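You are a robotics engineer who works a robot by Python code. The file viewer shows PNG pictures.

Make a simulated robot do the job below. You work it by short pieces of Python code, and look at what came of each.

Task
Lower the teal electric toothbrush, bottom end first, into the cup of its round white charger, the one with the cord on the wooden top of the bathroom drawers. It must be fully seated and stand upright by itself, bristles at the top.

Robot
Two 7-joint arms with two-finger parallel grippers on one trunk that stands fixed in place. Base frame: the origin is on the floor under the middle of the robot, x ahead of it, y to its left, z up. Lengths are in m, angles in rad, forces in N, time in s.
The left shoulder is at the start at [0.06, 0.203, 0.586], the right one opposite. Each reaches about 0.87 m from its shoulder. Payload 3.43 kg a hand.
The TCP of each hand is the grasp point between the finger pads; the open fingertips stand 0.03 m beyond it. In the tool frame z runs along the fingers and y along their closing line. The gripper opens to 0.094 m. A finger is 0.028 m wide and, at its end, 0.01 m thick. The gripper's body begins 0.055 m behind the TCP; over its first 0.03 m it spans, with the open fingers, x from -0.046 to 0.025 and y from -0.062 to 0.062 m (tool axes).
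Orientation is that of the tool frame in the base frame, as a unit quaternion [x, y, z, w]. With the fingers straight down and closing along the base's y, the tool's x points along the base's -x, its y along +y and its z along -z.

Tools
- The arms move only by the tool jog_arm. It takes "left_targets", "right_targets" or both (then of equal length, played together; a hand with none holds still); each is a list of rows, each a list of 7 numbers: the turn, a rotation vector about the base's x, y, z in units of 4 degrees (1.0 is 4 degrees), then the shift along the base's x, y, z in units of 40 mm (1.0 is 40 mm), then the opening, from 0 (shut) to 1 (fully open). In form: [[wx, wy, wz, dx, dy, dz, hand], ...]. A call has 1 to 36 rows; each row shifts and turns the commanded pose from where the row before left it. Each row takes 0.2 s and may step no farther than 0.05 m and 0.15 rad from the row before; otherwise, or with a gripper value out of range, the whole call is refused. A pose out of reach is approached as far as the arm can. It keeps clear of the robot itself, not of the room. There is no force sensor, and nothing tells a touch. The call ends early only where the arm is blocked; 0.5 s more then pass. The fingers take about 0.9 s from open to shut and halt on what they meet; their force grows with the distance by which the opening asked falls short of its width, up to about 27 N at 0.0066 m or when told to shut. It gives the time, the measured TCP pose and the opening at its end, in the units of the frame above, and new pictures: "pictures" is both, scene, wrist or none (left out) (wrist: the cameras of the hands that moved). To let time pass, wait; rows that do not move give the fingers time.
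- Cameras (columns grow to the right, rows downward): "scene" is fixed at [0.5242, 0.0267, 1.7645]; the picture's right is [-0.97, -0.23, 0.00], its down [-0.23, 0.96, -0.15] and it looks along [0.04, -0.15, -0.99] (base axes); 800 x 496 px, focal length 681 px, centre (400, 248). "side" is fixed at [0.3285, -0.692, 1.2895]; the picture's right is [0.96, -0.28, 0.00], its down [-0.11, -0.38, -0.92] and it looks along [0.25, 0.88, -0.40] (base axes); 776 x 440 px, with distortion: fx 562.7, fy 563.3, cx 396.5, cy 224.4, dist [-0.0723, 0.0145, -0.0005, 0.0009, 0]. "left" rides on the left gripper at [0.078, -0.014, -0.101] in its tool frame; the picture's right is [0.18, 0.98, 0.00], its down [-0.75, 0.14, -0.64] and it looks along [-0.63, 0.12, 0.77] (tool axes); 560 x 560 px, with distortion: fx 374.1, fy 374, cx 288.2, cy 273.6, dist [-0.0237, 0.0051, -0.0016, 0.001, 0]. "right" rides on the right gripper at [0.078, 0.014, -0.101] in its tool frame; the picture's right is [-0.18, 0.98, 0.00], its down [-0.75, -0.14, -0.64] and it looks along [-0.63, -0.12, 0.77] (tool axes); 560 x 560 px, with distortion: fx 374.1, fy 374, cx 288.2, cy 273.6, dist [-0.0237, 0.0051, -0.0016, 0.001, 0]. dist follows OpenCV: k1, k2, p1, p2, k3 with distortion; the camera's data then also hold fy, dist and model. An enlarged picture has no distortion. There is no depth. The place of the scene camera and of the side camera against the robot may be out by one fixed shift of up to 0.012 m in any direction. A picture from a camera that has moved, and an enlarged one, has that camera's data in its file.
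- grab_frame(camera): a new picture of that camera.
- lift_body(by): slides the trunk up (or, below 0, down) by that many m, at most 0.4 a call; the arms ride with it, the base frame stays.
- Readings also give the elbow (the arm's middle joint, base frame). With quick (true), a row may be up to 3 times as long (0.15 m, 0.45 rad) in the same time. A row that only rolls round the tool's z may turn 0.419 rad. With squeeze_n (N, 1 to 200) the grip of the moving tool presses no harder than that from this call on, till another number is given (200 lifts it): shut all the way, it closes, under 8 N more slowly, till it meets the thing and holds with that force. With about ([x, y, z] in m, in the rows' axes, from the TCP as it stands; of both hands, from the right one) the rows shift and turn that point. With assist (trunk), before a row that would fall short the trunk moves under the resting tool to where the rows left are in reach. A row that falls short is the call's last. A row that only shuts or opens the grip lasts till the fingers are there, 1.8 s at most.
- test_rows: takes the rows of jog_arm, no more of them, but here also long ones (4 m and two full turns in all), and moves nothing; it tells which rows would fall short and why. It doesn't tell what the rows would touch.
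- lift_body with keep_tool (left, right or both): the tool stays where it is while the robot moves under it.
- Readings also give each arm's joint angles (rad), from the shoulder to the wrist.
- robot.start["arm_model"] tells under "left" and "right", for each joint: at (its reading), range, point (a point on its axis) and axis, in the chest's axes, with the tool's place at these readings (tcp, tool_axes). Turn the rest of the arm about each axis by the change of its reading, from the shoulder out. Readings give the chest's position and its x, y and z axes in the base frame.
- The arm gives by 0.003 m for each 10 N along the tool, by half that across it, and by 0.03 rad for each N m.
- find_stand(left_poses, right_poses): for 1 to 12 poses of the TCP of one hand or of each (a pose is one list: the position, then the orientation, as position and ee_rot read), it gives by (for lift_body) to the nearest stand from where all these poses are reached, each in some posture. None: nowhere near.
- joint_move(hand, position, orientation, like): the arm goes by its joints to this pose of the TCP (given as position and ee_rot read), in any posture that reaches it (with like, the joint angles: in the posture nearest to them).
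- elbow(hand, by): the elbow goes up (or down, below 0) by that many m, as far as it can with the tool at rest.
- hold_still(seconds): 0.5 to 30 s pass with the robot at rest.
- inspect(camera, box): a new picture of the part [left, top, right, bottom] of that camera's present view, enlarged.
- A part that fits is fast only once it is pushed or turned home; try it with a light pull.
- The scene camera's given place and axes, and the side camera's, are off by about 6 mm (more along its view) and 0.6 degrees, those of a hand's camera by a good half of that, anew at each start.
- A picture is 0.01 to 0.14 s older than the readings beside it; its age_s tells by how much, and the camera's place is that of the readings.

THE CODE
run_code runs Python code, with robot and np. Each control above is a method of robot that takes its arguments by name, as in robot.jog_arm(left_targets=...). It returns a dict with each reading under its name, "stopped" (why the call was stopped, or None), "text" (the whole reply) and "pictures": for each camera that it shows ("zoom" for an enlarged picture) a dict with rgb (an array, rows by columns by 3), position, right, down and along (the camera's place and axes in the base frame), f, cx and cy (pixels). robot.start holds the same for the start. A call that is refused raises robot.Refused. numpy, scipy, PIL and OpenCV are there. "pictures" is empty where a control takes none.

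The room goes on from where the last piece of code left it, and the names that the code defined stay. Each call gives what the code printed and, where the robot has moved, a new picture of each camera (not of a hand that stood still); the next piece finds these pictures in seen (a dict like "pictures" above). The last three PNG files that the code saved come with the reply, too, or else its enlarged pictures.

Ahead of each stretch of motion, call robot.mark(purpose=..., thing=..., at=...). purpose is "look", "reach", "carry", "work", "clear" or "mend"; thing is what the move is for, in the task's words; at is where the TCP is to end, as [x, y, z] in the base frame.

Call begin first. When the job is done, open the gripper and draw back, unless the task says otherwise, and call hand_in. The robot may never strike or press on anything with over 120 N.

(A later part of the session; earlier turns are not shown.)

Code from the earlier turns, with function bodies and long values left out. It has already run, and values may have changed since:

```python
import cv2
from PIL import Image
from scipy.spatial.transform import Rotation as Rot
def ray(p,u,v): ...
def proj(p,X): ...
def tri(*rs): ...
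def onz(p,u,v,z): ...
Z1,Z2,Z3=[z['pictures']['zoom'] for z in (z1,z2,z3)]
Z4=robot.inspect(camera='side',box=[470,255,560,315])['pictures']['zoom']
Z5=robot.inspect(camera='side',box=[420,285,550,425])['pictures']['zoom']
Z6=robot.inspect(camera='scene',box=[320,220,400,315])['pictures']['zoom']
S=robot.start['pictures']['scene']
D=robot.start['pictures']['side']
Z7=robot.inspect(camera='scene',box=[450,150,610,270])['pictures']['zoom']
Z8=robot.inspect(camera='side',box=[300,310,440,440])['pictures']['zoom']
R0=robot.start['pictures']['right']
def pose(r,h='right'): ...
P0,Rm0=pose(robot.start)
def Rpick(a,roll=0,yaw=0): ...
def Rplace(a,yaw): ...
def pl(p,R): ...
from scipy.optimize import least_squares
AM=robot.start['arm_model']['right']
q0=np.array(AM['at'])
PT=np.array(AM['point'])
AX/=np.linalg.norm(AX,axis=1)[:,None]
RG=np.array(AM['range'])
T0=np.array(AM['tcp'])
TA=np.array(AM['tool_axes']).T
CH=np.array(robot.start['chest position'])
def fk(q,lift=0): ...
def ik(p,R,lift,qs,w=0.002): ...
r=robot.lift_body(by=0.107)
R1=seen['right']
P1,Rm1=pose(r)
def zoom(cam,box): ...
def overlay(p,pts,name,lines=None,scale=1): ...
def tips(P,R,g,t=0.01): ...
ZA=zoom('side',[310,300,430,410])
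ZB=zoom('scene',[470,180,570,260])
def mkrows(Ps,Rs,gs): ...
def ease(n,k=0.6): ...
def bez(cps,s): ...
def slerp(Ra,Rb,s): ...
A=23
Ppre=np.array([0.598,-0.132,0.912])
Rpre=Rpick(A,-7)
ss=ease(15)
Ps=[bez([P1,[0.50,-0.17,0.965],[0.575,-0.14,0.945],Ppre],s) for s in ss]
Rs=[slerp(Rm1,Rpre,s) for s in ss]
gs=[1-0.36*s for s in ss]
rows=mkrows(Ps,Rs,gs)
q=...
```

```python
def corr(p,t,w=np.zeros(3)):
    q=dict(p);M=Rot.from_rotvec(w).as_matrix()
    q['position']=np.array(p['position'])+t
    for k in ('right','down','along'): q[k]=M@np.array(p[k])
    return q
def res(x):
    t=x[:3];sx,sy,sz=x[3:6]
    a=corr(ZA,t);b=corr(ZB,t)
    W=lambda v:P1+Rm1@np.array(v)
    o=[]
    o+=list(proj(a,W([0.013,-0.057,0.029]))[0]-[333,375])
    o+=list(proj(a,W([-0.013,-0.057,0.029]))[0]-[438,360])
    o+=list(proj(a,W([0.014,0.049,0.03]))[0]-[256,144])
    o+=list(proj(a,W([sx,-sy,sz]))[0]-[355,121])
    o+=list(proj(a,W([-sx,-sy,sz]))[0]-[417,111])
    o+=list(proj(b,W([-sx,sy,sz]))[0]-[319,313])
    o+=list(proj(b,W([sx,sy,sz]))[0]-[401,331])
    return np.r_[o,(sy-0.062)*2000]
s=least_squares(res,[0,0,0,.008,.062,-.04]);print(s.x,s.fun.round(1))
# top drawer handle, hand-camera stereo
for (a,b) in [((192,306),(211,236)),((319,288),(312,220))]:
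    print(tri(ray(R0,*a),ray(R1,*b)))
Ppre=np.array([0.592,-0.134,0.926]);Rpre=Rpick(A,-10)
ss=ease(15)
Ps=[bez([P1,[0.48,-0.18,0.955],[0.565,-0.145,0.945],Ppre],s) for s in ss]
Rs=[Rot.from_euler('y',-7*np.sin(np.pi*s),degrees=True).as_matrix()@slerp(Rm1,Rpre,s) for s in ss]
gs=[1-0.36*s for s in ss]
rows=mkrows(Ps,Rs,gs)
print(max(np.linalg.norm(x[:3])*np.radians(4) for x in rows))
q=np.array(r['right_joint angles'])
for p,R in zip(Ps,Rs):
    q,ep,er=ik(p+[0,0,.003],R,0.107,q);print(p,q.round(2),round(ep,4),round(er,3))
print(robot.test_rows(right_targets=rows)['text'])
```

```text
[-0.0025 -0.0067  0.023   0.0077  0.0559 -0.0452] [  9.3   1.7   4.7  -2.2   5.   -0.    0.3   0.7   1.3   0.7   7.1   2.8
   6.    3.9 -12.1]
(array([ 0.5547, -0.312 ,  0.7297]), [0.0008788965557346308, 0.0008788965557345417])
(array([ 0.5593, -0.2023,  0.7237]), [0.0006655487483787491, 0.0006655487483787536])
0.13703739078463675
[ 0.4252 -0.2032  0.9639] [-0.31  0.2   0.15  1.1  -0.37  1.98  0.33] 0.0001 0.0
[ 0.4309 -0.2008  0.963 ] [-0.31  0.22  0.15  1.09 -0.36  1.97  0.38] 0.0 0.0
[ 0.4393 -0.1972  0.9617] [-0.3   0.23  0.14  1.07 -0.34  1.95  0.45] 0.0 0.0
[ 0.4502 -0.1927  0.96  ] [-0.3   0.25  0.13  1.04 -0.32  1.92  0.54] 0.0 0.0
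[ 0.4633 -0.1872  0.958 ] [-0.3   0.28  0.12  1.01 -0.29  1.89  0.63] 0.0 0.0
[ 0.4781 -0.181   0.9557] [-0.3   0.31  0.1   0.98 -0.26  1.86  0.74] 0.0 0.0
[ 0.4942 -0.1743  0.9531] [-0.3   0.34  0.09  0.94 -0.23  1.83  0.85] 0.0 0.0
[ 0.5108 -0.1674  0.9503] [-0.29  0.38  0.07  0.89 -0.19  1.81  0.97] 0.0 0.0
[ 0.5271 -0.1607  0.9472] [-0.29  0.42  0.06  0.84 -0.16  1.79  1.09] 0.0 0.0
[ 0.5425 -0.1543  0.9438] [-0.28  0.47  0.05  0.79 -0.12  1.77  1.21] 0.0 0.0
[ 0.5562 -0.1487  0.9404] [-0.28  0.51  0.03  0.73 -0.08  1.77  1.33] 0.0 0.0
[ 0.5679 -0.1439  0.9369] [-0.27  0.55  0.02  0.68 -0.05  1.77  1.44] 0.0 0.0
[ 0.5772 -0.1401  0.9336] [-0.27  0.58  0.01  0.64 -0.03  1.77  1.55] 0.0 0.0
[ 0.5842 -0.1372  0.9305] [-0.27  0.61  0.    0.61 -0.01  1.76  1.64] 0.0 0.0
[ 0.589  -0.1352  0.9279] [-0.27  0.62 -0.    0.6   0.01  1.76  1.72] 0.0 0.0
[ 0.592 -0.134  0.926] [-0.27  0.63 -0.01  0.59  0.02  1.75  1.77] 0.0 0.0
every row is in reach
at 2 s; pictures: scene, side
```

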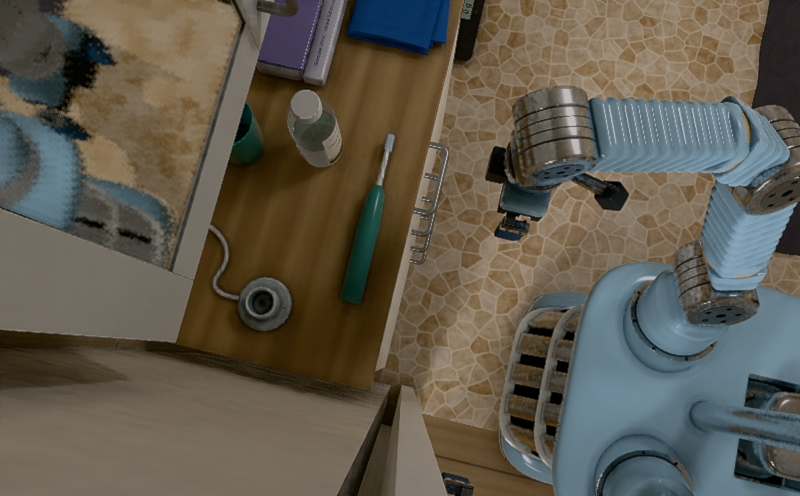

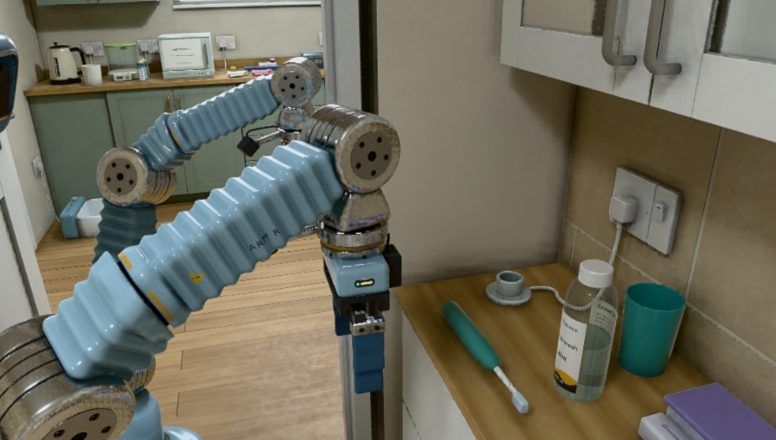

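```python
Ppre=np.array([0.592,-0.138,0.936]);Rpre=Rpick(A,-11)
ss=ease(15)
Ps=[bez([P1,[0.48,-0.18,0.96],[0.565,-0.148,0.955],Ppre],s) for s in ss]
Rs=[Rot.from_euler('y',-7*np.sin(np.pi*s),degrees=True).as_matrix()@slerp(Rm1,Rpre,s) for s in ss]
gs=[1-0.36*s for s in ss]
rows=mkrows(Ps,Rs,gs)
t=robot.test_rows(right_targets=rows)['text'];print(t)
if 'every row' in t:
    robot.mark(purpose='reach',thing='teal electric toothbrush',at=[0.602,-0.125,0.885])
    r=robot.jog_arm(right_targets=rows)
    print(r['text'])
    P2,Rm2=pose(r);print(P2-Ppre,np.degrees(Rot.from_matrix(Rm2@Rpre.T).as_rotvec()))
```

```text
every row is in reach
clock: 5.9
left_position: [0.4238, 0.2026, 0.9638]
left_ee_rot: [0.0, 1.0, 0.0, 0.0]
left_finger_gap: 0.0941
left_joint angles: [-0.412, 0.192, 0.017, 1.114, -0.349, 1.963, 0.314]
left_elbow: [0.1557, 0.2784, 1.0162]
right_position: [0.5899, -0.1363, 0.9381]
right_ee_rot: [0.677, 0.703, 0.206, -0.075]
right_finger_gap: 0.0603
right_joint angles: [-0.229, 0.63, 0.115, 0.55, -0.07, 1.778, 1.796]
right_elbow: [0.2827, -0.2374, 0.9515]
right joints allow a turn about the tool's z of: [1.222, -4.887]
trunk travel left (down, up): [-0.248, 0.002]
chest position: [0.0017, -0.0008, 0.6922]
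chest axes: [[1.0, 0.0, -0.0025], [0.0, 1.0, -0.0001], [0.0025, 0.0001, 1.0]]
[-0.0021  0.0017  0.0021] [ 0.0236  0.1655 -0.0497]
at 6 s; pictures: scene, right, side
```

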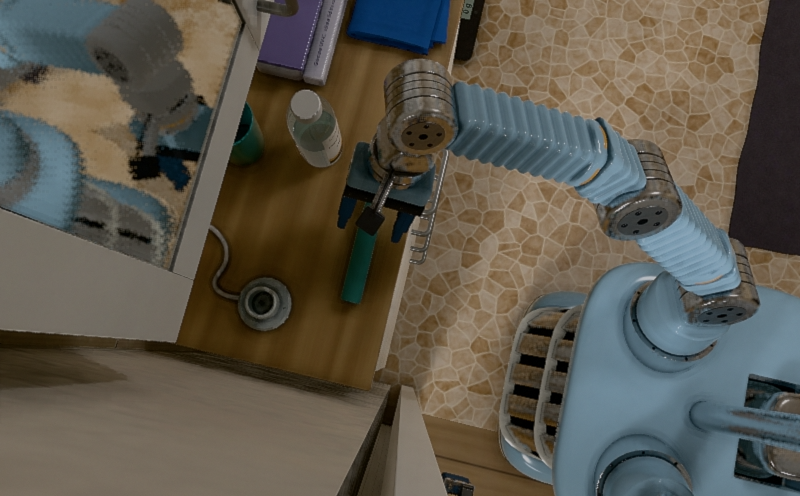

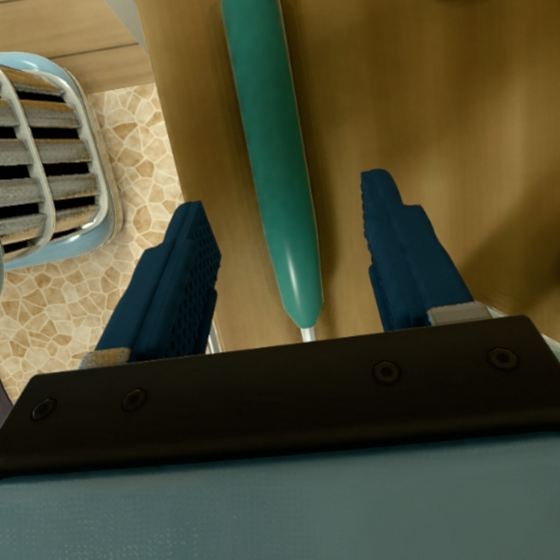

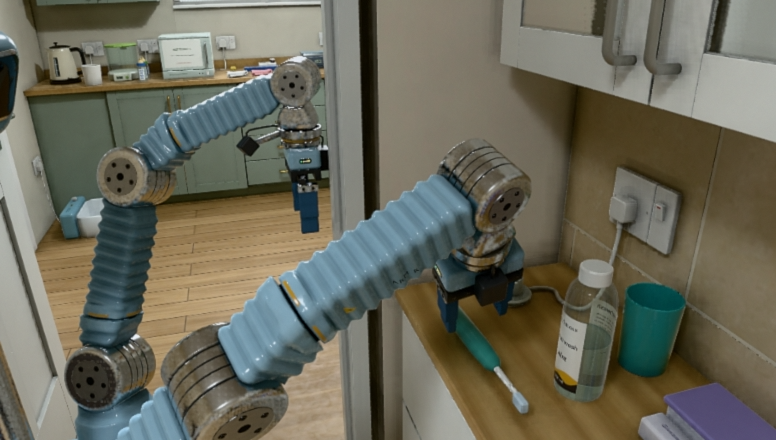

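```python
R2=seen['right']
ZC=zoom('side',[425,270,535,345]);ZD=zoom('scene',[320,170,440,255]);ZE=zoom('right',[150,130,430,360])
g2=r['right_finger_gap']
overlay(ZC,tips(P2,Rm2,g2),'a.png');overlay(ZD,tips(P2,Rm2,g2),'b.png');overlay(ZE,tips(P2,Rm2,g2),'c.png',scale=2)
print(proj(ZC,tips(P2,Rm2,g2)),proj(ZD,tips(P2,Rm2,g2)),proj(ZE,tips(P2,Rm2,g2))*2,ZE['f'],ZE['rgb'].shape)
```

```text
[[251.9426 291.2027]
 [208.6229 305.662 ]
 [201.9031 188.6091]
 [159.5423 202.4622]
 [508.7187 205.4954]
 [550.5795 191.523 ]
 [453.1021 106.4606]
 [494.0709  93.0628]] [[504.6236 303.0443]
 [547.6838 314.9054]
 [485.7731 408.6755]
 [529.5896 420.5532]
 [241.8276 230.6562]
 [197.7178 218.506 ]
 [218.3071 336.1712]
 [173.4043 323.999 ]] [[304.4065 583.4781]
 [217.0282 596.8086]
 [221.5814 356.4688]
 [124.2973 373.2403]
 [859.3207 498.8202]
 [956.278  484.0283]
 [843.4058 249.2681]
 [952.7689 230.4143]] 744.1 (560, 560, 3)
at 6 s; pictures: a.png, b.png, c.png
```

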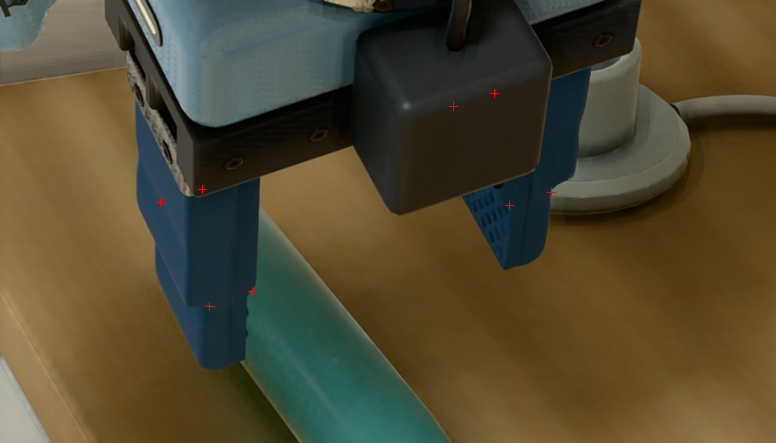

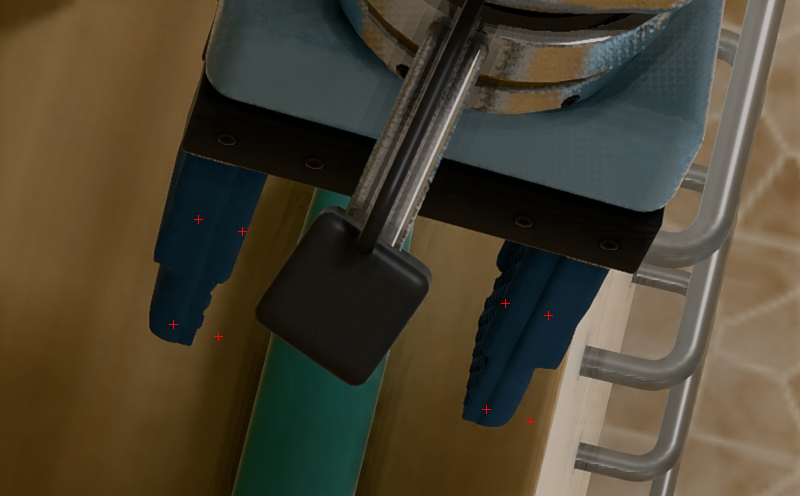

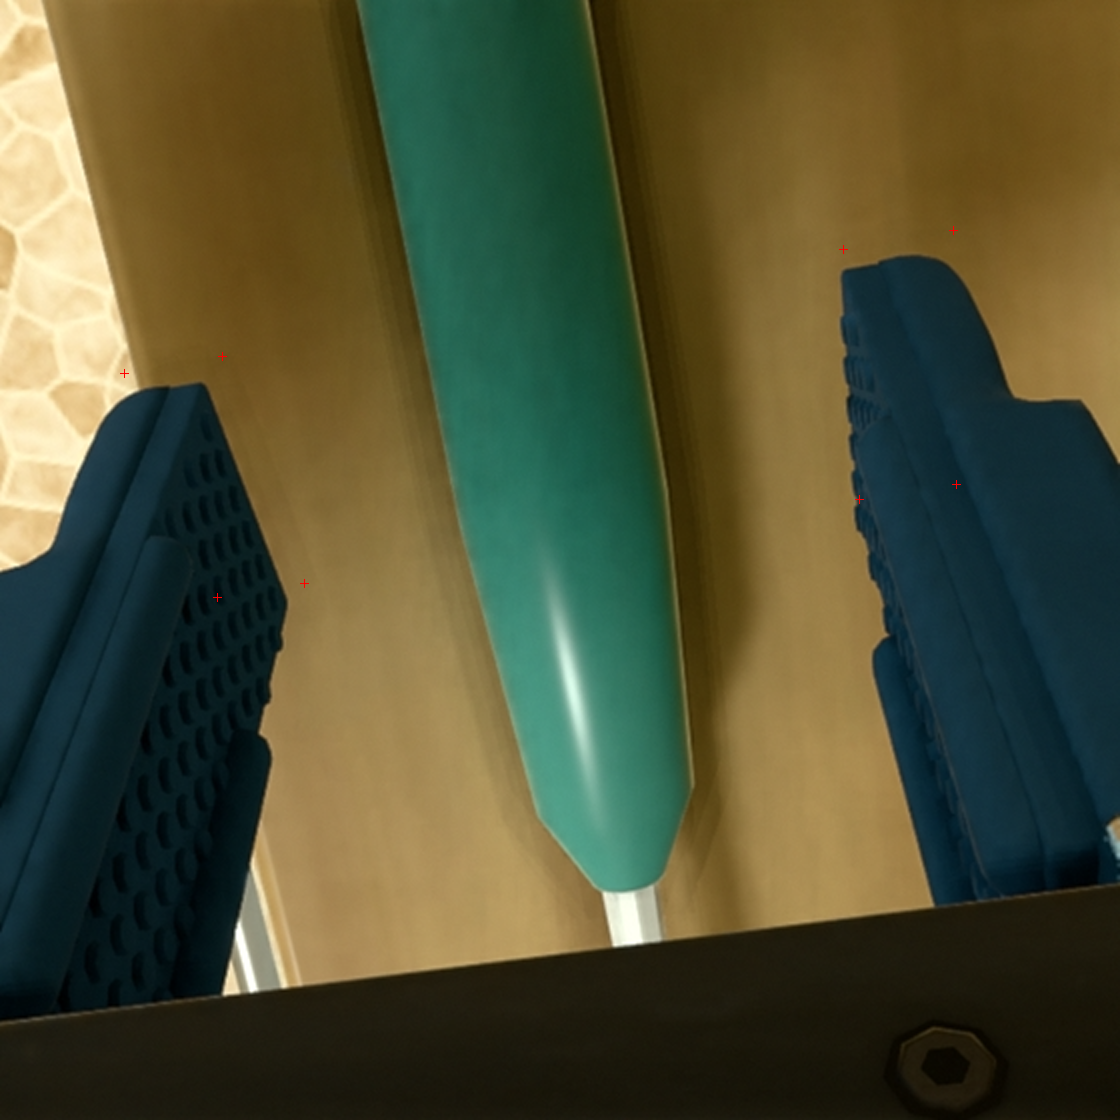

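```python
from scipy import ndimage as ndi
from skimage import measure if False else None
```

```text
Traceback (most recent call last):
  File "code11", line 3
    from skimage import measure if False else None
                                ^^
SyntaxError: invalid syntax
at 6 s; pictures: none, as the robot has not moved
```

```python
from scipy import ndimage as ndi
def tealmask(p,seed,thr=0.5):
    im=cv2.GaussianBlur(p['rgb'].astype(np.float32),(0,0),0.8)
    r_,g_,b_=im[...,0],im[...,1],im[...,2]
    m=((g_-r_)>0.06*(g_+r_)+1)&(g_>b_*0.97)
    lab,n=ndi.label(m);m=lab==lab[seed[1],seed[0]]
    return ndi.binary_fill_holes(m)
def contour(m,step=6):
    c=max(cv2.findContours(m.astype(np.uint8),cv2.RETR_EXTERNAL,cv2.CHAIN_APPROX_NONE)[0],key=len)[:,0].astype(float)
    h,w=m.shape
    c=c[::step];return c[(c[:,0]>3)&(c[:,0]<w-4)&(c[:,1]>3)&(c[:,1]<h-4)]
def show(p,c,name,scale=1):
    im=cv2.resize(p['rgb'],None,fx=scale,fy=scale,interpolation=cv2.INTER_CUBIC)
    for u,v in c: cv2.circle(im,(int((u+.5)*scale),int((v+.5)*scale)),1,(255,0,0),-1)
    return im
C_sc=contour(tealmask(Z2,(370,330)));C_sc6=contour(tealmask(Z6,(400,200)));C_sd=contour(tealmask(Z5,(340,160)));C_h=contour(tealmask(R2,(275,150)),4)
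Image.fromarray(np.vstack([show(Z2,C_sc,''),show(Z6,C_sc6,'')])).save('a.png')
Image.fromarray(show(Z5,C_sd,'',2)).save('b.png');Image.fromarray(show(R2,C_h,'',2)).save('c.png')
```

```text
at 6 s; pictures: a.png, b.png, c.png
```

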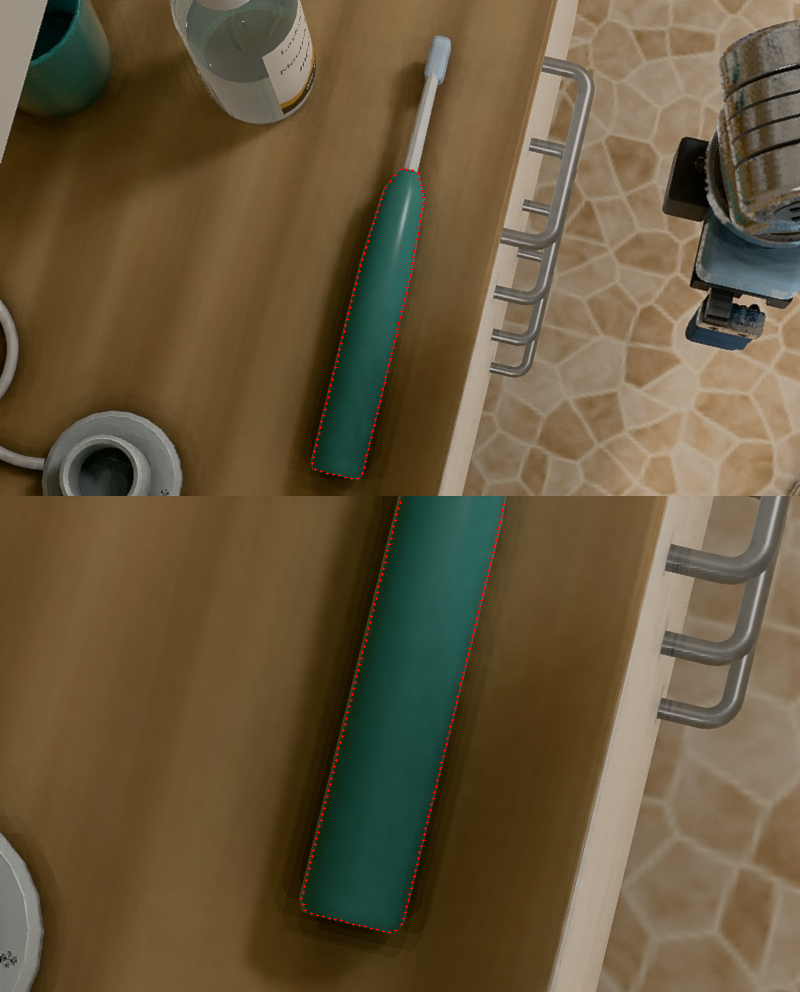

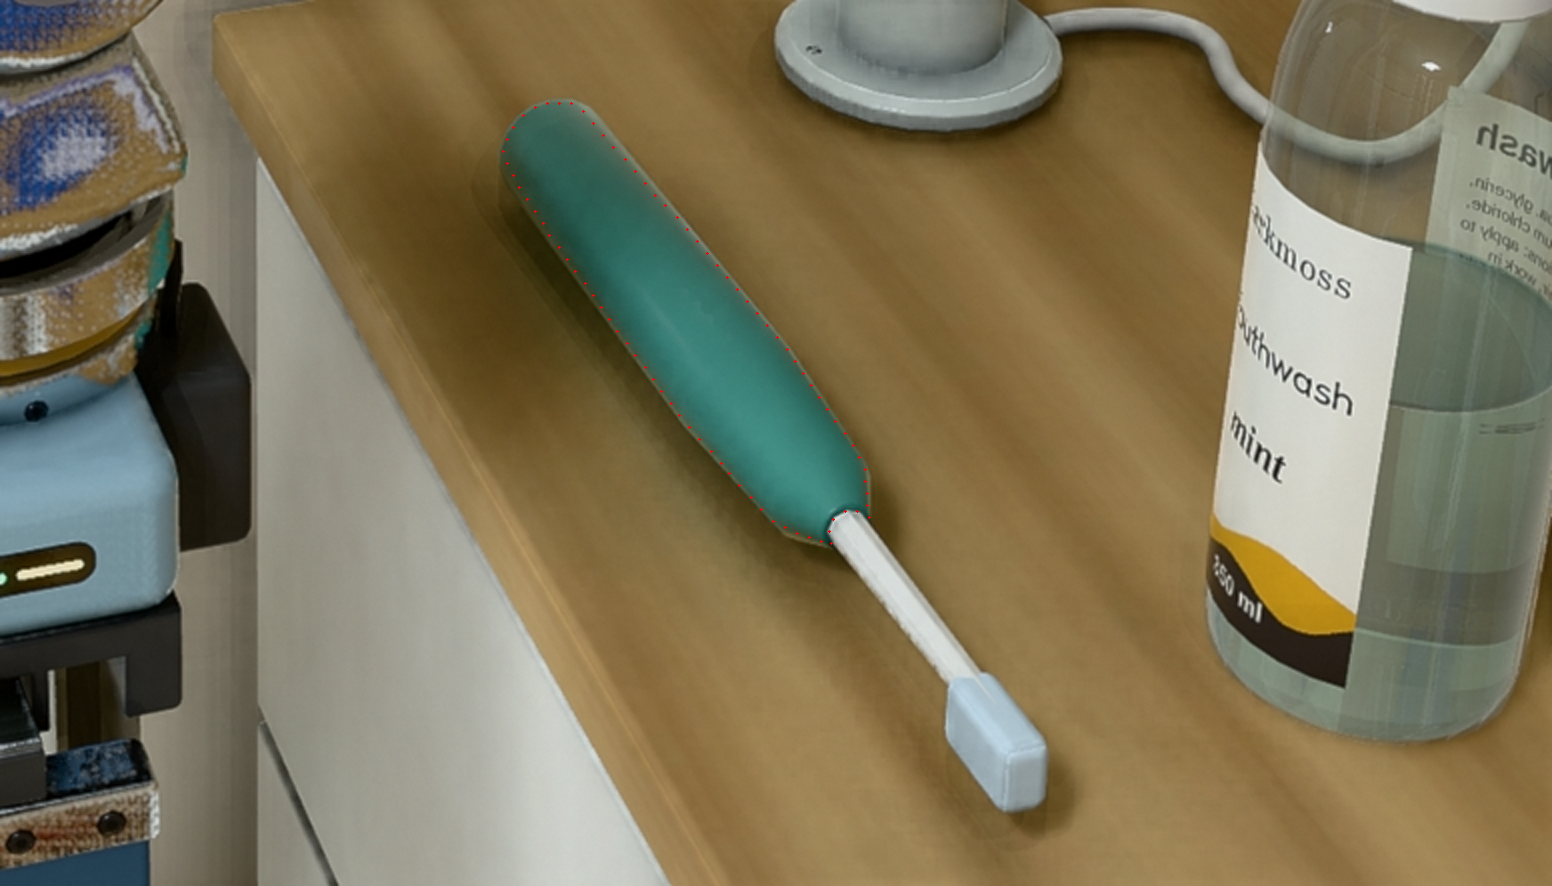

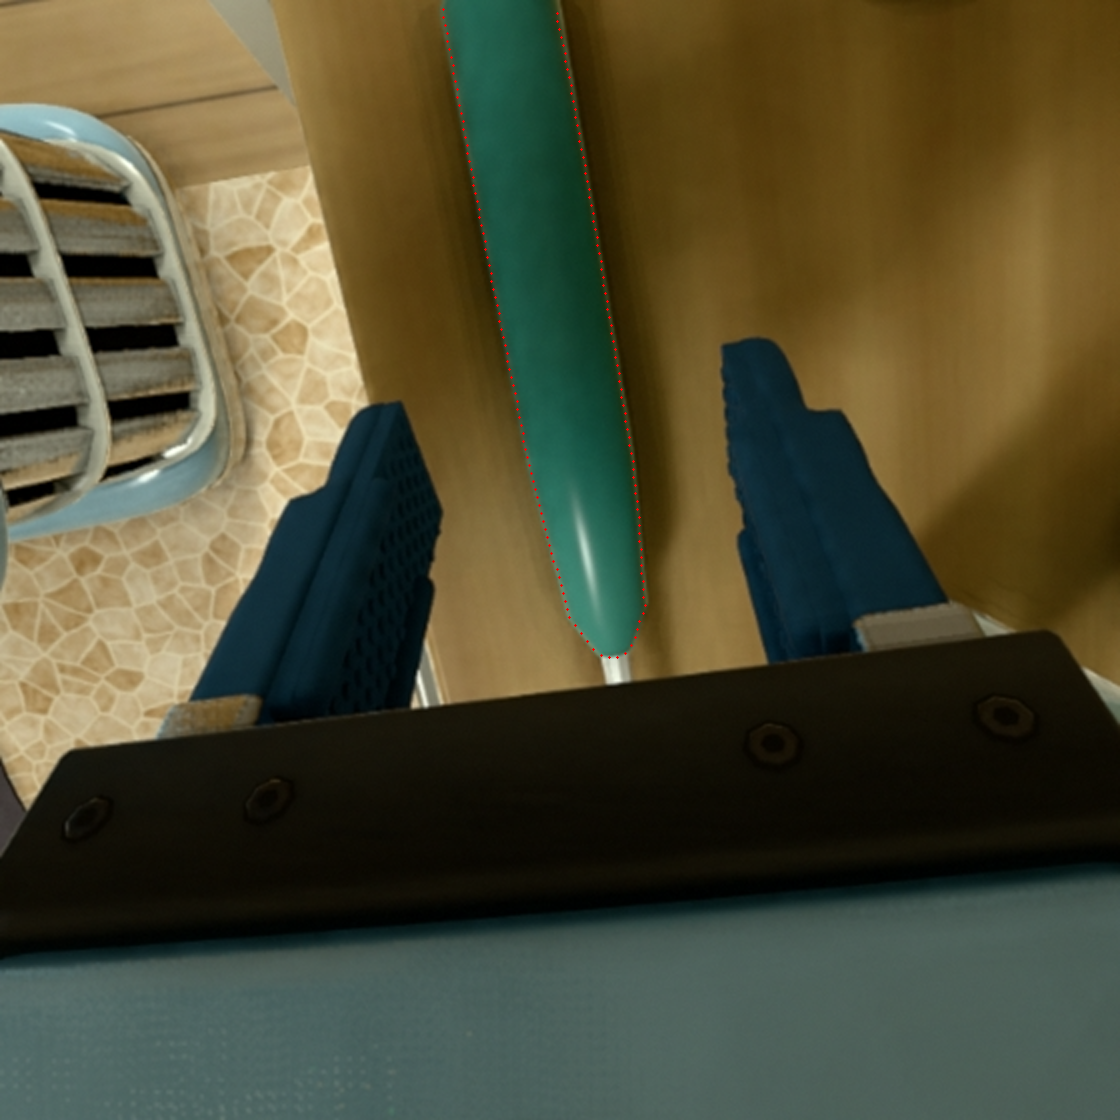

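```python
def rays(p,c):
    c=np.array(c,float)
    if p.get('dist') is not None:
        K=np.array([[p['f'],0,p['cx']],[0,p.get('fy',p['f']),p['cy']],[0,0,1]])
        xy=cv2.undistortPoints(c[:,None,:]+0.5,K,np.array(p['dist'],float))[:,0]
    else: xy=(c+0.5-[p['cx'],p['cy']])/p['f']
    d=np.array(p['along'])+xy[:,:1]*np.array(p['right'])+xy[:,1:]*np.array(p['down'])
    return np.array(p['position'],float),d/np.linalg.norm(d,axis=1)[:,None]
def sil(p,c,B,ax,ks,kr,off=0.0):
    # signed gap (m) between each ray and a body of revolution, in the picture's sense
    o,d=rays(p,c)
    s=np.unique(np.r_[ks,np.linspace(ks[0],ks[-1],8)]);rr=np.interp(s,ks,kr)
    e1=np.cross(ax,[0.3,0.5,0.81]);e1/=np.linalg.norm(e1);e2=np.cross(ax,e1)
    th=np.linspace(0,2*np.pi,72,endpoint=False)
    X=(B+s[:,None,None]*ax+rr[:,None,None]*(np.cos(th)[None,:,None]*e1+np.sin(th)[None,:,None]*e2)).reshape(-1,3)-o
    m=(B+ax*ks[-1]/2-o);L=np.linalg.norm(m);m/=L
    u=np.cross(m,[0.1,0.2,0.97]) ;u/=np.linalg.norm(u);v=np.cross(m,u)
    f=lambda Y:np.stack([Y@u,Y@v],1)/(Y@m)[:,None]*L
    from scipy.spatial import ConvexHull
    H=ConvexHull(f(X)).equations
    return (f(d)@H[:,:2].T+H[:,2]).max(1)+off
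def hcorr(p,Rm,h): return corr(p,Rm@h[:3],Rm@h[3:])
g0=0.094
def unpack(x):
    return dict(sh=x[0:3],sc=x[3:9],sd=x[9:15],h=x[15:21],fin=x[21:24],bs=x[24:28],br=x[28:31],B=x[31:34],ang=x[34:36],prof=x[36:44],H1=x[44:47],H2=x[47:50],ed=x[50:53])
def cams(u):
    return (lambda p:corr(p,u['sh']+u['sc'][:3],u['sc'][3:])),(lambda p:corr(p,u['sh']+u['sd'][:3],u['sd'][3:]))
def axis_of(a): 
    v=np.array([a[0],-1,a[1]]);return v/np.linalg.norm(v)
def prof_of(pr):
    r0,s1,r1,s2,r2,s3,r3,ch=pr
    return np.array([0,0.0015,s1,s2,s3]),np.array([r0-ch,r0,r1,r2,r3])
Csd=C_sd[np.linalg.norm(C_sd-[423,264],axis=1)>16]
Csc=C_sc[C_sc[:,1]>176];Ch=C_h[C_h[:,1]<325]
def res(x,verbose=False):
    u=unpack(x);sc,sd=cams(u);o={}
    fx,e,fz=u['fin'];bx,y1,y2,bz=u['bs'];sx,sy,sz=u['br']
    def pt(name,p,P,R,v,uv,sig):
        X=P+R@np.array(v) if P is not None else np.array(v)
        dist=np.linalg.norm(X-p['position'])
        o.setdefault(name,[]).extend((proj(p,X)[0]-np.array(uv))/p['f']*dist/sig)
    G=g2/2+e
    c=sd(ZC)
    pt('sdC',c,P2,Rm2,[-fx,-G,fz],(244,361),.0006);pt('sdC',c,P2,Rm2,[-fx,G,fz],(504,270),.0006)
    pt('sdC',c,P2,Rm2,[-bx,-y2,bz],(234,163),.0005);pt('sdC',c,P2,Rm2,[-bx,-y1,bz],(319,135),.0005);pt('sdC',c,P2,Rm2,[-bx,y2,bz],(602,40),.0005)
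    c=sc(ZD)
    pt('scD',c,P2,Rm2,[fx,G,fz],(192,346),.0006);pt('scD',c,P2,Rm2,[fx,-G,fz],(463,418),.0006)
    for y,uv in ((y2,(227,139)),(y1,(314,163)),(-y1,(523,221)),(-y2,(609,245))): pt('scD',c,P2,Rm2,[bx,y,bz],uv,.0005)
    c=hcorr(ZE,Rm2,u['h'])
    pt('hE',c,P2,Rm2,[fx,-G,fz],(102,192),.0004);pt('hE',c,P2,Rm2,[-fx,-G,fz],(144,302),.0004);pt('hE',c,P2,Rm2,[fx,G,fz],(421,135),.0004)
    c=hcorr(R0,Rm0,u['h']);G0=g0/2+e
    for y,uv in ((-y2,(43.5,409.5)),(-y1,(134,400)),(y1,(386.5,372.5)),(y2,(502.5,359))): pt('h0',c,P0,Rm0,[bx,y,bz],uv,.0003)
    for (a,b,xx,yy) in [(319,417,fx,-G0),(367,524,-fx,-G0),(815,330,fx,G0),(813,455,-fx,G0)]: pt('h0',c,P0,Rm0,[xx,yy,fz],(a/2,b/2),.0005)
    c=sd(ZA)
    pt('sdA',c,P1,Rm1,[sx,-sy,sz],(355,121),.001);pt('sdA',c,P1,Rm1,[-sx,-sy,sz],(417,111),.001);pt('sdA',c,P1,Rm1,[fx,G0,fz],(256,144),.001)
    c=sc(ZB)
    pt('scB',c,P1,Rm1,[-sx,sy,sz],(319,313),.001);pt('scB',c,P1,Rm1,[sx,sy,sz],(401,331),.001)
    c=sd(Z8)
    pt('sd8',c,P0,Rm0,[sx,-sy,sz],(371,369),.001);pt('sd8',c,P0,Rm0,[-sx,-sy,sz],(420,359),.001)
    c=sc(Z7)
    pt('sc7',c,P0,Rm0,[-sx,sy,sz],(255,396),.001);pt('sc7',c,P0,Rm0,[sx,sy,sz],(299,406),.001)
    ax=axis_of(u['ang']);ks,kr=prof_of(u['prof'])
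    o['sil sc']=sil(sc(Z2),Csc,u['B'],ax,ks,kr,0.0004)/.001
    o['sil sc6']=sil(sc(Z6),C_sc6,u['B'],ax,ks,kr,0.0003)/.001
    o['sil sd']=sil(sd(Z5),Csd,u['B'],ax,ks,kr,0.0004)/.001
    o['sil h']=sil(hcorr(R2,Rm2,u['h']),Ch,u['B'],ax,ks,kr,0.0004)/.001
    N=u['B']+ax*ks[-1]
    pt('neck',sd(Z5),None,None,N,(423,264),.0005);pt('neck',sc(Z2),None,None,N,(410.5,170.5),.0005);pt('neck',hcorr(ZE,Rm2,u['h']),None,None,N,(315,440),.001)
    pt('cup',sc(Z1),None,None,u['H1'],(350,257.5),.0003);pt('cup',sd(Z4),None,None,u['H1'],(347,160),.0003)
    pt('led',sc(Z1),None,None,u['H2'],(474,291),.0003);pt('led',sd(Z4),None,None,u['H2'],(217,277),.0003)
    o['prior']=np.r_[u['sh']/.006,u['sc'][:3]/.004,u['sc'][3:]/.007,u['sd'][:3]/.004,u['sd'][3:]/.007,u['h'][:3]/.002,u['h'][3:]/.004,(fx-.0137)/.0005,(fz-.03)/.0005,(e-.001)/.001,u['ed'],(u['prof'][7]-.001)/.0005]
    if verbose:
        for k,v in o.items(): print(k,np.round(v,1) if len(v)<30 else np.std(v).round(2))
    return np.concatenate([np.array(v,float) for v in o.values()])
x0=np.r_[0,0,.01,np.zeros(18),.0137,.001,.03,.02,.022,.04,-.06,.008,.06,-.045,.602,-.03,.86,0,0,.0135,.125,.0145,.15,.011,.162,.005,.001,.717,0,.88,.685,0,.855,0,0,0]
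s=least_squares(res,x0,x_scale=0.001,diff_step=None,loss='soft_l1',f_scale=2,max_nfev=60)
U=unpack(s.x);res(s.x,True)
cov=np.linalg.pinv(s.jac.T@s.jac);SD=unpack(np.sqrt(np.diag(cov)))
for k in U: print(k,U[k],SD[k])
```

```text
sdC [-0.  -0.5 -0.6  0.5  0.1 -0.1 -0.2 -0.  -0.1  0.7]
scD [-0.1 -0.4  0.2  0.1  0.1  0.4  0.3  0.5  0.6  0.6  0.4  0.5]
hE [-2.2 -1.9 -2.2 -1.7 -1.6 -1. ]
h0 [ 0.5 -0.2  0.3  0.1  0.   0.4  0.6  0.5  2.7  1.   3.3  0.8  1.   1.
  1.4  0.8]
sdA [ 0.7 -0.5  0.7 -0.4  1.  -0.2]
scB [ 0.4 -0.7 -0.  -0.6]
sd8 [ 0.   0.7 -0.2  0.7]
sc7 [0.6 0.4 1.4 0.7]
sil sc 0.22
sil sc6 0.15
sil sd 0.45
sil h 0.21
neck [ 0.4 -0.5 -0.2 -0.4 -0.3 -0.4]
cup [ 0.8  0.6  1.  -0.2]
led [-0.1 -0.1 -0.1  0. ]
prior [-0.8 -0.5  1.1 -2.1  1.  -0.2 -0.6 -1.3 -0.   1.1 -1.6  0.9  2.5  0.2
 -0.  -0.5  1.3  0.9  1.   2.   1.  -0.2 -0.4 -0.3  0.   0.   0.   0.1]
sh [-0.0048 -0.003   0.0064] [0.0036 0.0036 0.0033]
sc [-0.0085  0.0042 -0.0008 -0.0044 -0.0093 -0.    ] [0.0038 0.0037 0.0031 0.0037 0.0025 0.0024]
sd [ 0.0044 -0.0064  0.0037  0.0172  0.0011 -0.0001] [0.0035 0.004  0.0033 0.0048 0.003  0.0022]
h [-0.0011  0.0025  0.0017  0.004   0.0079  0.0039] [0.0007 0.0003 0.0009 0.0021 0.0039 0.0024]
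fin [0.0136 0.0007 0.0298] [0.0002 0.0002 0.0005]
bs [ 0.0253  0.0215  0.0392 -0.0644] [0.0006 0.0002 0.0003 0.0009]
br [ 0.0074  0.0637 -0.0472] [0.0004 0.0009 0.0014]
B [ 0.5999 -0.0281  0.8651] [0.0003 0.0006 0.0012]
ang [0.0027 0.0429] [0.0023 0.0066]
prof [0.0133 0.1086 0.0137 0.1492 0.011  0.1622 0.0052 0.0011] [0.0001 0.0034 0.0001 0.0014 0.0003 0.0006 0.0006 0.0005]
H1 [0.7118 0.0009 0.8864] [0.0006 0.0007 0.0014]
H2 [0.6827 0.0009 0.8625] [0.0005 0.0007 0.0014]
ed [0. 0. 0.] [1. 1. 1.]
at 6 s; pictures: none, as the robot has not moved
```

```python
def segs(p,minlen=40):
    g=cv2.cvtColor(p['rgb'],cv2.COLOR_RGB2GRAY)
    L=cv2.createLineSegmentDetector().detect(g)[0].reshape(-1,4)
    L=L[np.hypot(L[:,0]-L[:,2],L[:,1]-L[:,3])>minlen]
    a=rays(p,L[:,:2])[1];b=rays(p,L[:,2:])[1]
    n=np.cross(a,b);w=np.linalg.norm(n,axis=1);return L,n/w[:,None],w*p['f']
VP={}
for nm,p in (('side',D),('scene',S)):
    L,n,w=segs(p,35)
    k=np.abs(n).argmin(1);ok=(np.abs(n).min(1)<0.03)&(np.sort(np.abs(n),1)[:,1]>0.06)
    def f(wv): 
        nn=n[ok]@Rot.from_rotvec(wv).as_matrix().T
        return nn[np.arange(ok.sum()),k[ok]]*w[ok]**1.2/1.0
    s2=least_squares(f,np.zeros(3),loss='cauchy',f_scale=0.7,x_scale=.01)
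    print(nm,ok.sum(),s2.x,np.sqrt(np.diag(np.linalg.inv(s2.jac.T@s2.jac))),np.median(np.abs(s2.fun)))
    VP[nm]=s2.x
    im=p['rgb'].copy()
    for l,kk,e in zip(L[ok],k[ok],s2.fun):
        cv2.line(im,tuple(l[:2].astype(int).tolist()),tuple(l[2:].astype(int).tolist()),[(255,0,0),(0,255,0),(0,0,255)][kk] if abs(e)<1.5 else (255,255,255),1)
    Image.fromarray(im).save(nm+'.png')
ZH=zoom('side',[470,350,550,425]);Image.fromarray(ZH['rgb']).save('c.png')
```

```text
side 74 [ 0.0065  0.0029 -0.0051] [0.002  0.0009 0.0033] 0.3462144921678155
scene 36 [-0.004  -0.0065 -0.002 ] [0.0026 0.0036 0.0013] 0.3611816561810016
at 6 s; pictures: side.png, scene.png, c.png
```

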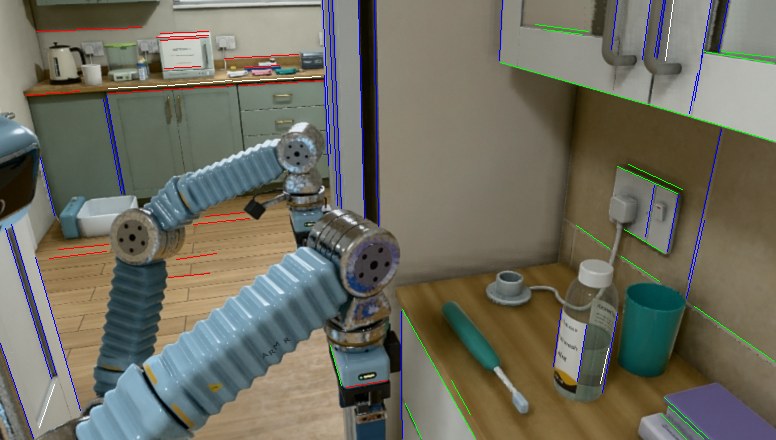

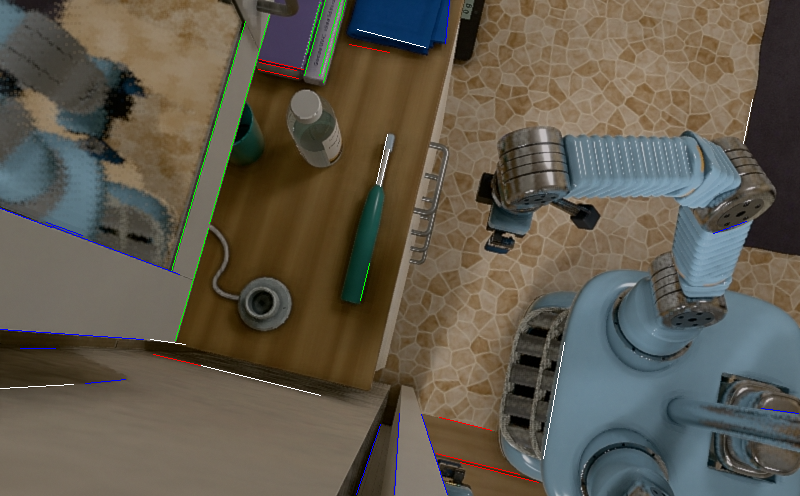

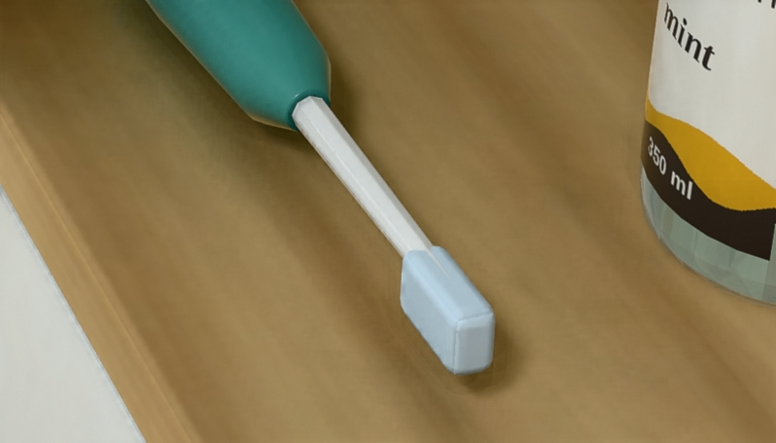

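```python
LS={}
for nm,p in (('side',D),('scene',S)):
    L,n,w=segs(p,35)
    nn=n@Rot.from_rotvec(VP[nm]).as_matrix().T
    k=np.abs(nn).argmin(1);ok=(np.abs(nn).min(1)*w**1.2<1.5)&(np.sort(np.abs(n),1)[:,1]>0.06)
    LS[nm]=(n[ok],k[ok],w[ok])
def res2(x,verbose=False):
    u=unpack(x);o=[res(x,verbose)]
    for nm,key in (('side','sd'),('scene','sc')):
        n,k,w=LS[nm];nn=n@Rot.from_rotvec(u[key][3:]).as_matrix().T@Rot.from_rotvec([0,0,u['ed'][0]]).as_matrix()
        o.append(nn[np.arange(len(k)),k]*w**1.2/0.7)
    return np.concatenate(o)
s=least_squares(res2,s.x,x_scale=0.001,loss='soft_l1',f_scale=2,max_nfev=60)
U=unpack(s.x);res(s.x,True)
cov=np.linalg.pinv(s.jac.T@s.jac);SD=unpack(np.sqrt(np.diag(cov)))
for k in U: print(k,U[k],SD[k])
sc,sd=cams(U)
print('corner',tri(ray(sc(S),371,389),ray(sd(Z5),107,8)))
print('head top end',tri(ray(sc(Z2),442.5,37),ray(sd(ZH),476,316)))
print('shaft/head',tri(ray(sc(Z2),431,77),ray(sd(ZH),423,250)))
Zt=zoom('scene',[340,350,420,410])
Image.fromarray(Zt['rgb']).save('a.png')
Zu=zoom('side',[380,265,460,330]);Image.fromarray(Zu['rgb']).save('b.png')
```

```text
sdC [ 0.  -1.2 -0.6 -0.2 -0.   0.3 -0.2  0.3  0.1  0.9]
scD [-0.1 -0.2  0.   0.3  0.4  0.2  0.5  0.3  0.8  0.5  0.5  0.5]
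hE [-2.2 -2.1 -2.3 -1.7 -1.6 -1.2]
h0 [ 0.6 -0.2  0.3  0.1  0.   0.5  0.6  0.6  2.6  0.8  3.3  0.8  1.   0.8
  1.5  0.8]
sdA [ 0.8 -0.2  0.8 -0.2  1.  -0. ]
scB [ 0.4 -0.7 -0.  -0.6]
sd8 [ 0.1  0.4 -0.2  0.4]
sc7 [0.5 0.3 1.3 0.6]
sil sc 0.22
sil sc6 0.16
sil sd 0.47
sil h 0.21
neck [ 0.4 -0.6 -0.2 -0.3 -0.3 -0.2]
cup [ 1.1  0.8  1.4 -0.2]
led [-0. -0. -0.  0.]
prior [-0.7 -0.3  1.5 -2.   0.6 -0.5 -0.6 -1.2  0.2  1.1 -0.9  1.7  1.1  0.4
 -0.1 -0.7  1.3  0.9  1.2  2.5  0.9 -0.2 -0.4 -0.4  0.   0.   0.   0.1]
sh [-0.0044 -0.0018  0.0088] [0.0035 0.0029 0.0035]
sc [-0.0082  0.0026 -0.002  -0.0039 -0.0082  0.0011] [0.0036 0.003  0.0033 0.0014 0.0017 0.0021]
sd [ 0.0044 -0.0036  0.0067  0.0074  0.0027 -0.0005] [0.0035 0.0031 0.0034 0.0011 0.0005 0.002 ]
h [-0.0015  0.0026  0.0017  0.0046  0.0099  0.0037] [0.0006 0.0003 0.0009 0.0019 0.0036 0.0024]
fin [0.0136 0.0006 0.0298] [0.0002 0.0002 0.0005]
bs [ 0.0249  0.0216  0.0393 -0.0643] [0.0005 0.0002 0.0002 0.0008]
br [ 0.0074  0.0636 -0.0487] [0.0004 0.0008 0.0011]
B [ 0.5999 -0.0281  0.8633] [0.0003 0.0005 0.0008]
ang [0.0026 0.0529] [0.0023 0.0046]
prof [0.0133 0.1087 0.0137 0.1494 0.011  0.1624 0.0051 0.0011] [0.0001 0.0033 0.0001 0.0013 0.0003 0.0006 0.0006 0.0005]
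H1 [0.7121 0.001  0.8842] [0.0006 0.0007 0.0008]
H2 [0.683  0.001  0.8602] [0.0005 0.0007 0.0008]
ed [0.0032 0.     0.    ] [0.0022 1.     1.    ]
corner (array([0.5464, 0.0764, 0.8508]), [0.00043182262676717673, 0.00043182262676735313])
head top end (array([ 0.6007, -0.2626,  0.8771]), [2.6682966320358793e-05, 2.6682966320306297e-05])
shaft/head (array([ 0.6013, -0.2406,  0.8752]), [0.0002744671055247136, 0.00027446710552477894])
at 6 s; pictures: a.png, b.png
```

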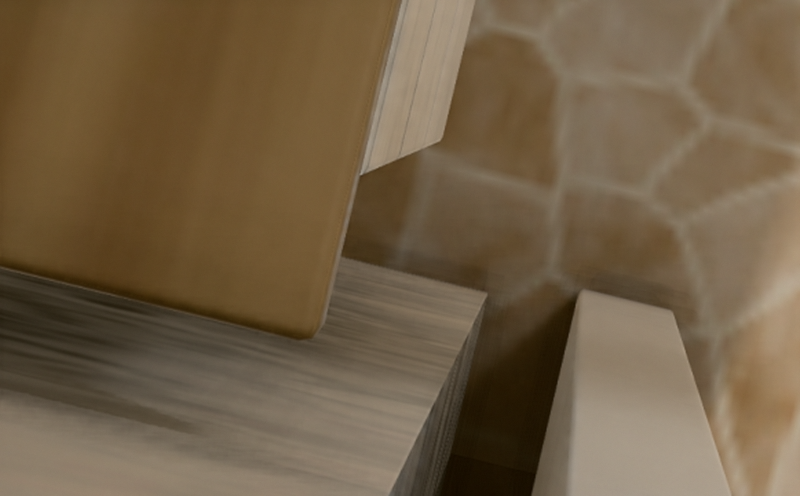

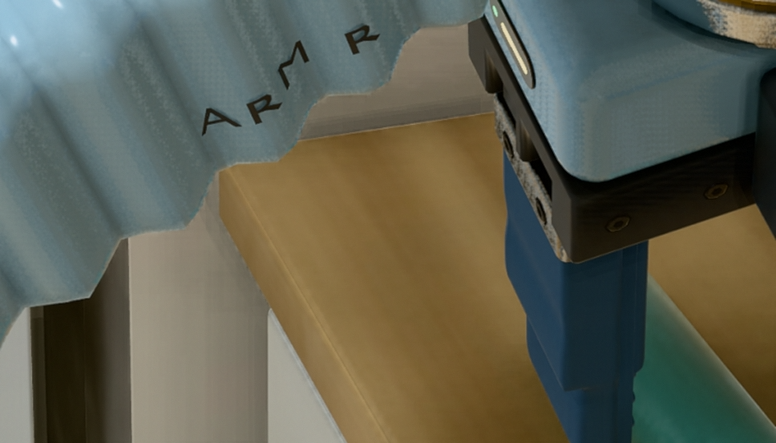

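```python
Pg=np.array([0.600,-0.1243,0.8878]);Rg=Rpick(A,-1.0,0.15)
ss=ease(7,0.9)
Ps=[bez([P2,[0.597,-0.130,0.912],Pg],s_) for s_ in ss]
Rs=[slerp(Rm2,Rg,s_) for s_ in ss]
gs=[0.64-0.12*s_ for s_ in ss]
rows=mkrows(Ps,Rs,gs)
q=np.array(r['right_joint angles'])
for p,R in zip(Ps,Rs):
    q,ep,er=ik(p+[0,0,.003],R,0.107,q);print(p,q.round(2),round(ep,4),round(er,3))
t=robot.test_rows(right_targets=rows)['text'];print(t)
if 'every row' in t:
    robot.mark(purpose='reach',thing='teal electric toothbrush',at=Pg.tolist())
    r=robot.jog_arm(right_targets=rows)
    print(r['text'])
    P3,Rm3=pose(r);print(P3-Pg,np.degrees(Rot.from_matrix(Rm3@Rg.T).as_rotvec()))
    ZF=zoom('side',[425,300,535,375]);g3=r['right_finger_gap']
    ax=axis_of(U['ang'])
    overlay(sd(ZF),tips(P3,Rm3,g3+.001),'a.png',lines=[np.array([U['B'],U['B']+ax*.16])])
```

```text
[ 0.5899 -0.1363  0.9381] [-0.23  0.65  0.11  0.52 -0.07  1.79  1.8 ] 0.0 0.0
[ 0.5908 -0.1355  0.9348] [-0.23  0.65  0.11  0.52 -0.07  1.8   1.8 ] 0.0 0.0
[ 0.5927 -0.1337  0.9274] [-0.23  0.67  0.12  0.51 -0.06  1.81  1.81] 0.0 0.0
[ 0.5949 -0.1314  0.9177] [-0.22  0.7   0.12  0.49 -0.06  1.83  1.81] 0.0 0.0
[ 0.597  -0.1289  0.9073] [-0.22  0.73  0.12  0.47 -0.05  1.86  1.82] 0.0 0.0
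[ 0.5986 -0.1267  0.8979] [-0.21  0.76  0.12  0.45 -0.05  1.88  1.83] 0.0 0.0
[ 0.5996 -0.125   0.8909] [-0.21  0.78  0.12  0.44 -0.04  1.89  1.84] 0.0 0.0
[ 0.6    -0.1243  0.8878] [-0.21  0.79  0.12  0.43 -0.04  1.9   1.84] 0.0 0.0
every row is in reach
clock: 8.3
left_position: [0.4239, 0.2027, 0.9638]
left_ee_rot: [0.0, 1.0, 0.0, 0.0]
left_finger_gap: 0.0941
left_joint angles: [-0.412, 0.192, 0.017, 1.114, -0.349, 1.963, 0.314]
left_elbow: [0.153, 0.2783, 1.0175]
right_position: [0.5996, -0.1261, 0.8868]
right_ee_rot: [0.69, 0.697, 0.145, -0.133]
right_finger_gap: 0.049
right_joint angles: [-0.209, 0.768, 0.11, 0.459, -0.038, 1.89, 1.833]
right_elbow: [0.3192, -0.226, 0.9228]
right joints allow a turn about the tool's z of: [1.222, -4.887]
trunk travel left (down, up): [-0.248, 0.002]
chest position: [0.0018, -0.0008, 0.6922]
chest axes: [[1.0, 0.0, -0.0026], [0.0, 1.0, -0.0001], [0.0026, 0.0001, 1.0]]
[-0.0004 -0.0018 -0.001 ] [-0.3355 -0.066   0.2089]
at 8 s; pictures: scene, right, side, a.png
```

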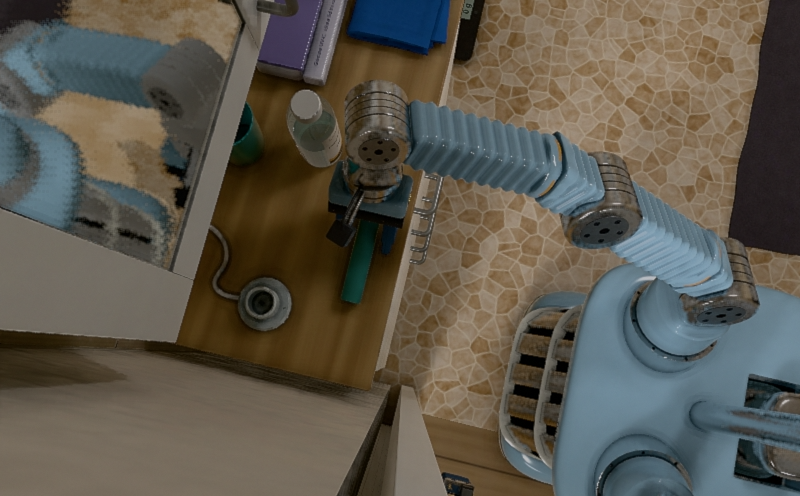

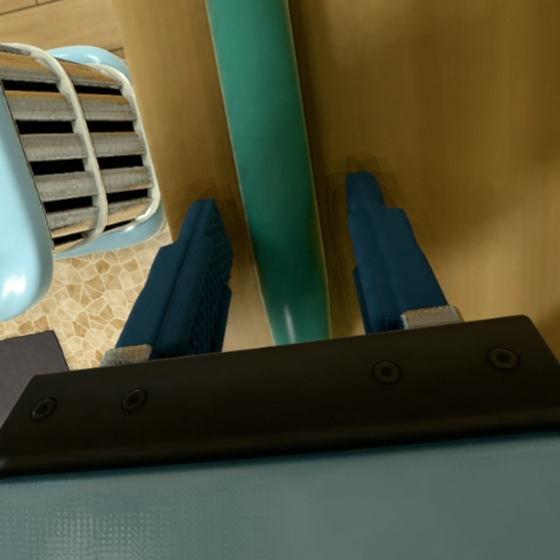

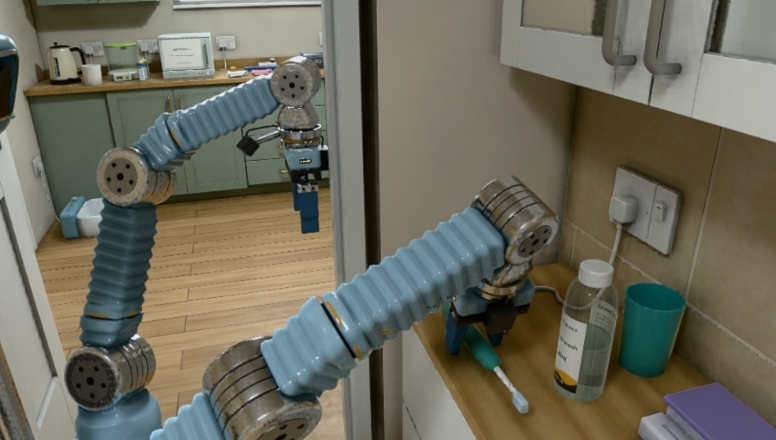

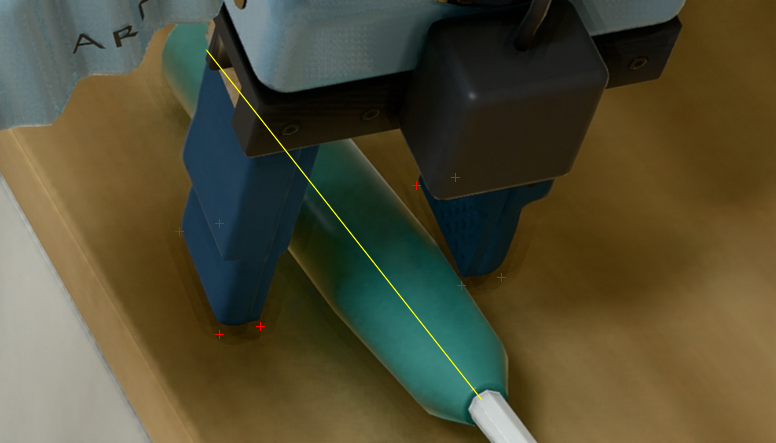

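```python
R3=seen['right']
robot.mark(purpose='reach',thing='teal electric toothbrush',at=Pg.tolist())
r=robot.jog_arm(right_targets=[[0,0,0,0,0,0,0.0]])
print(r['text'])
P4,Rm4=pose(r);g4=r['right_finger_gap']
ZG=zoom('side',[425,300,545,420])
overlay(sd(ZG),tips(P4,Rm4,g4+.001),'a.png',lines=[np.array([U['B'],U['B']+ax*.235])])
```

```text
clock: 9.0
left_position: [0.4238, 0.2027, 0.9638]
left_ee_rot: [0.0, 1.0, 0.0, 0.0]
left_finger_gap: 0.0941
left_joint angles: [-0.412, 0.192, 0.017, 1.114, -0.349, 1.963, 0.314]
left_elbow: [0.153, 0.2783, 1.0175]
right_position: [0.6001, -0.1262, 0.8866]
right_ee_rot: [0.689, 0.697, 0.144, -0.136]
right_finger_gap: 0.0264
right_joint angles: [-0.209, 0.775, 0.11, 0.445, -0.04, 1.897, 1.833]
right_elbow: [0.317, -0.2222, 0.9201]
right joints allow a turn about the tool's z of: [1.222, -4.887]
trunk travel left (down, up): [-0.248, 0.002]
chest position: [0.0018, -0.0008, 0.6922]
chest axes: [[1.0, 0.0, -0.0026], [0.0, 1.0, -0.0002], [0.0026, 0.0002, 1.0]]
at 9 s; pictures: scene, right, side, a.png
```

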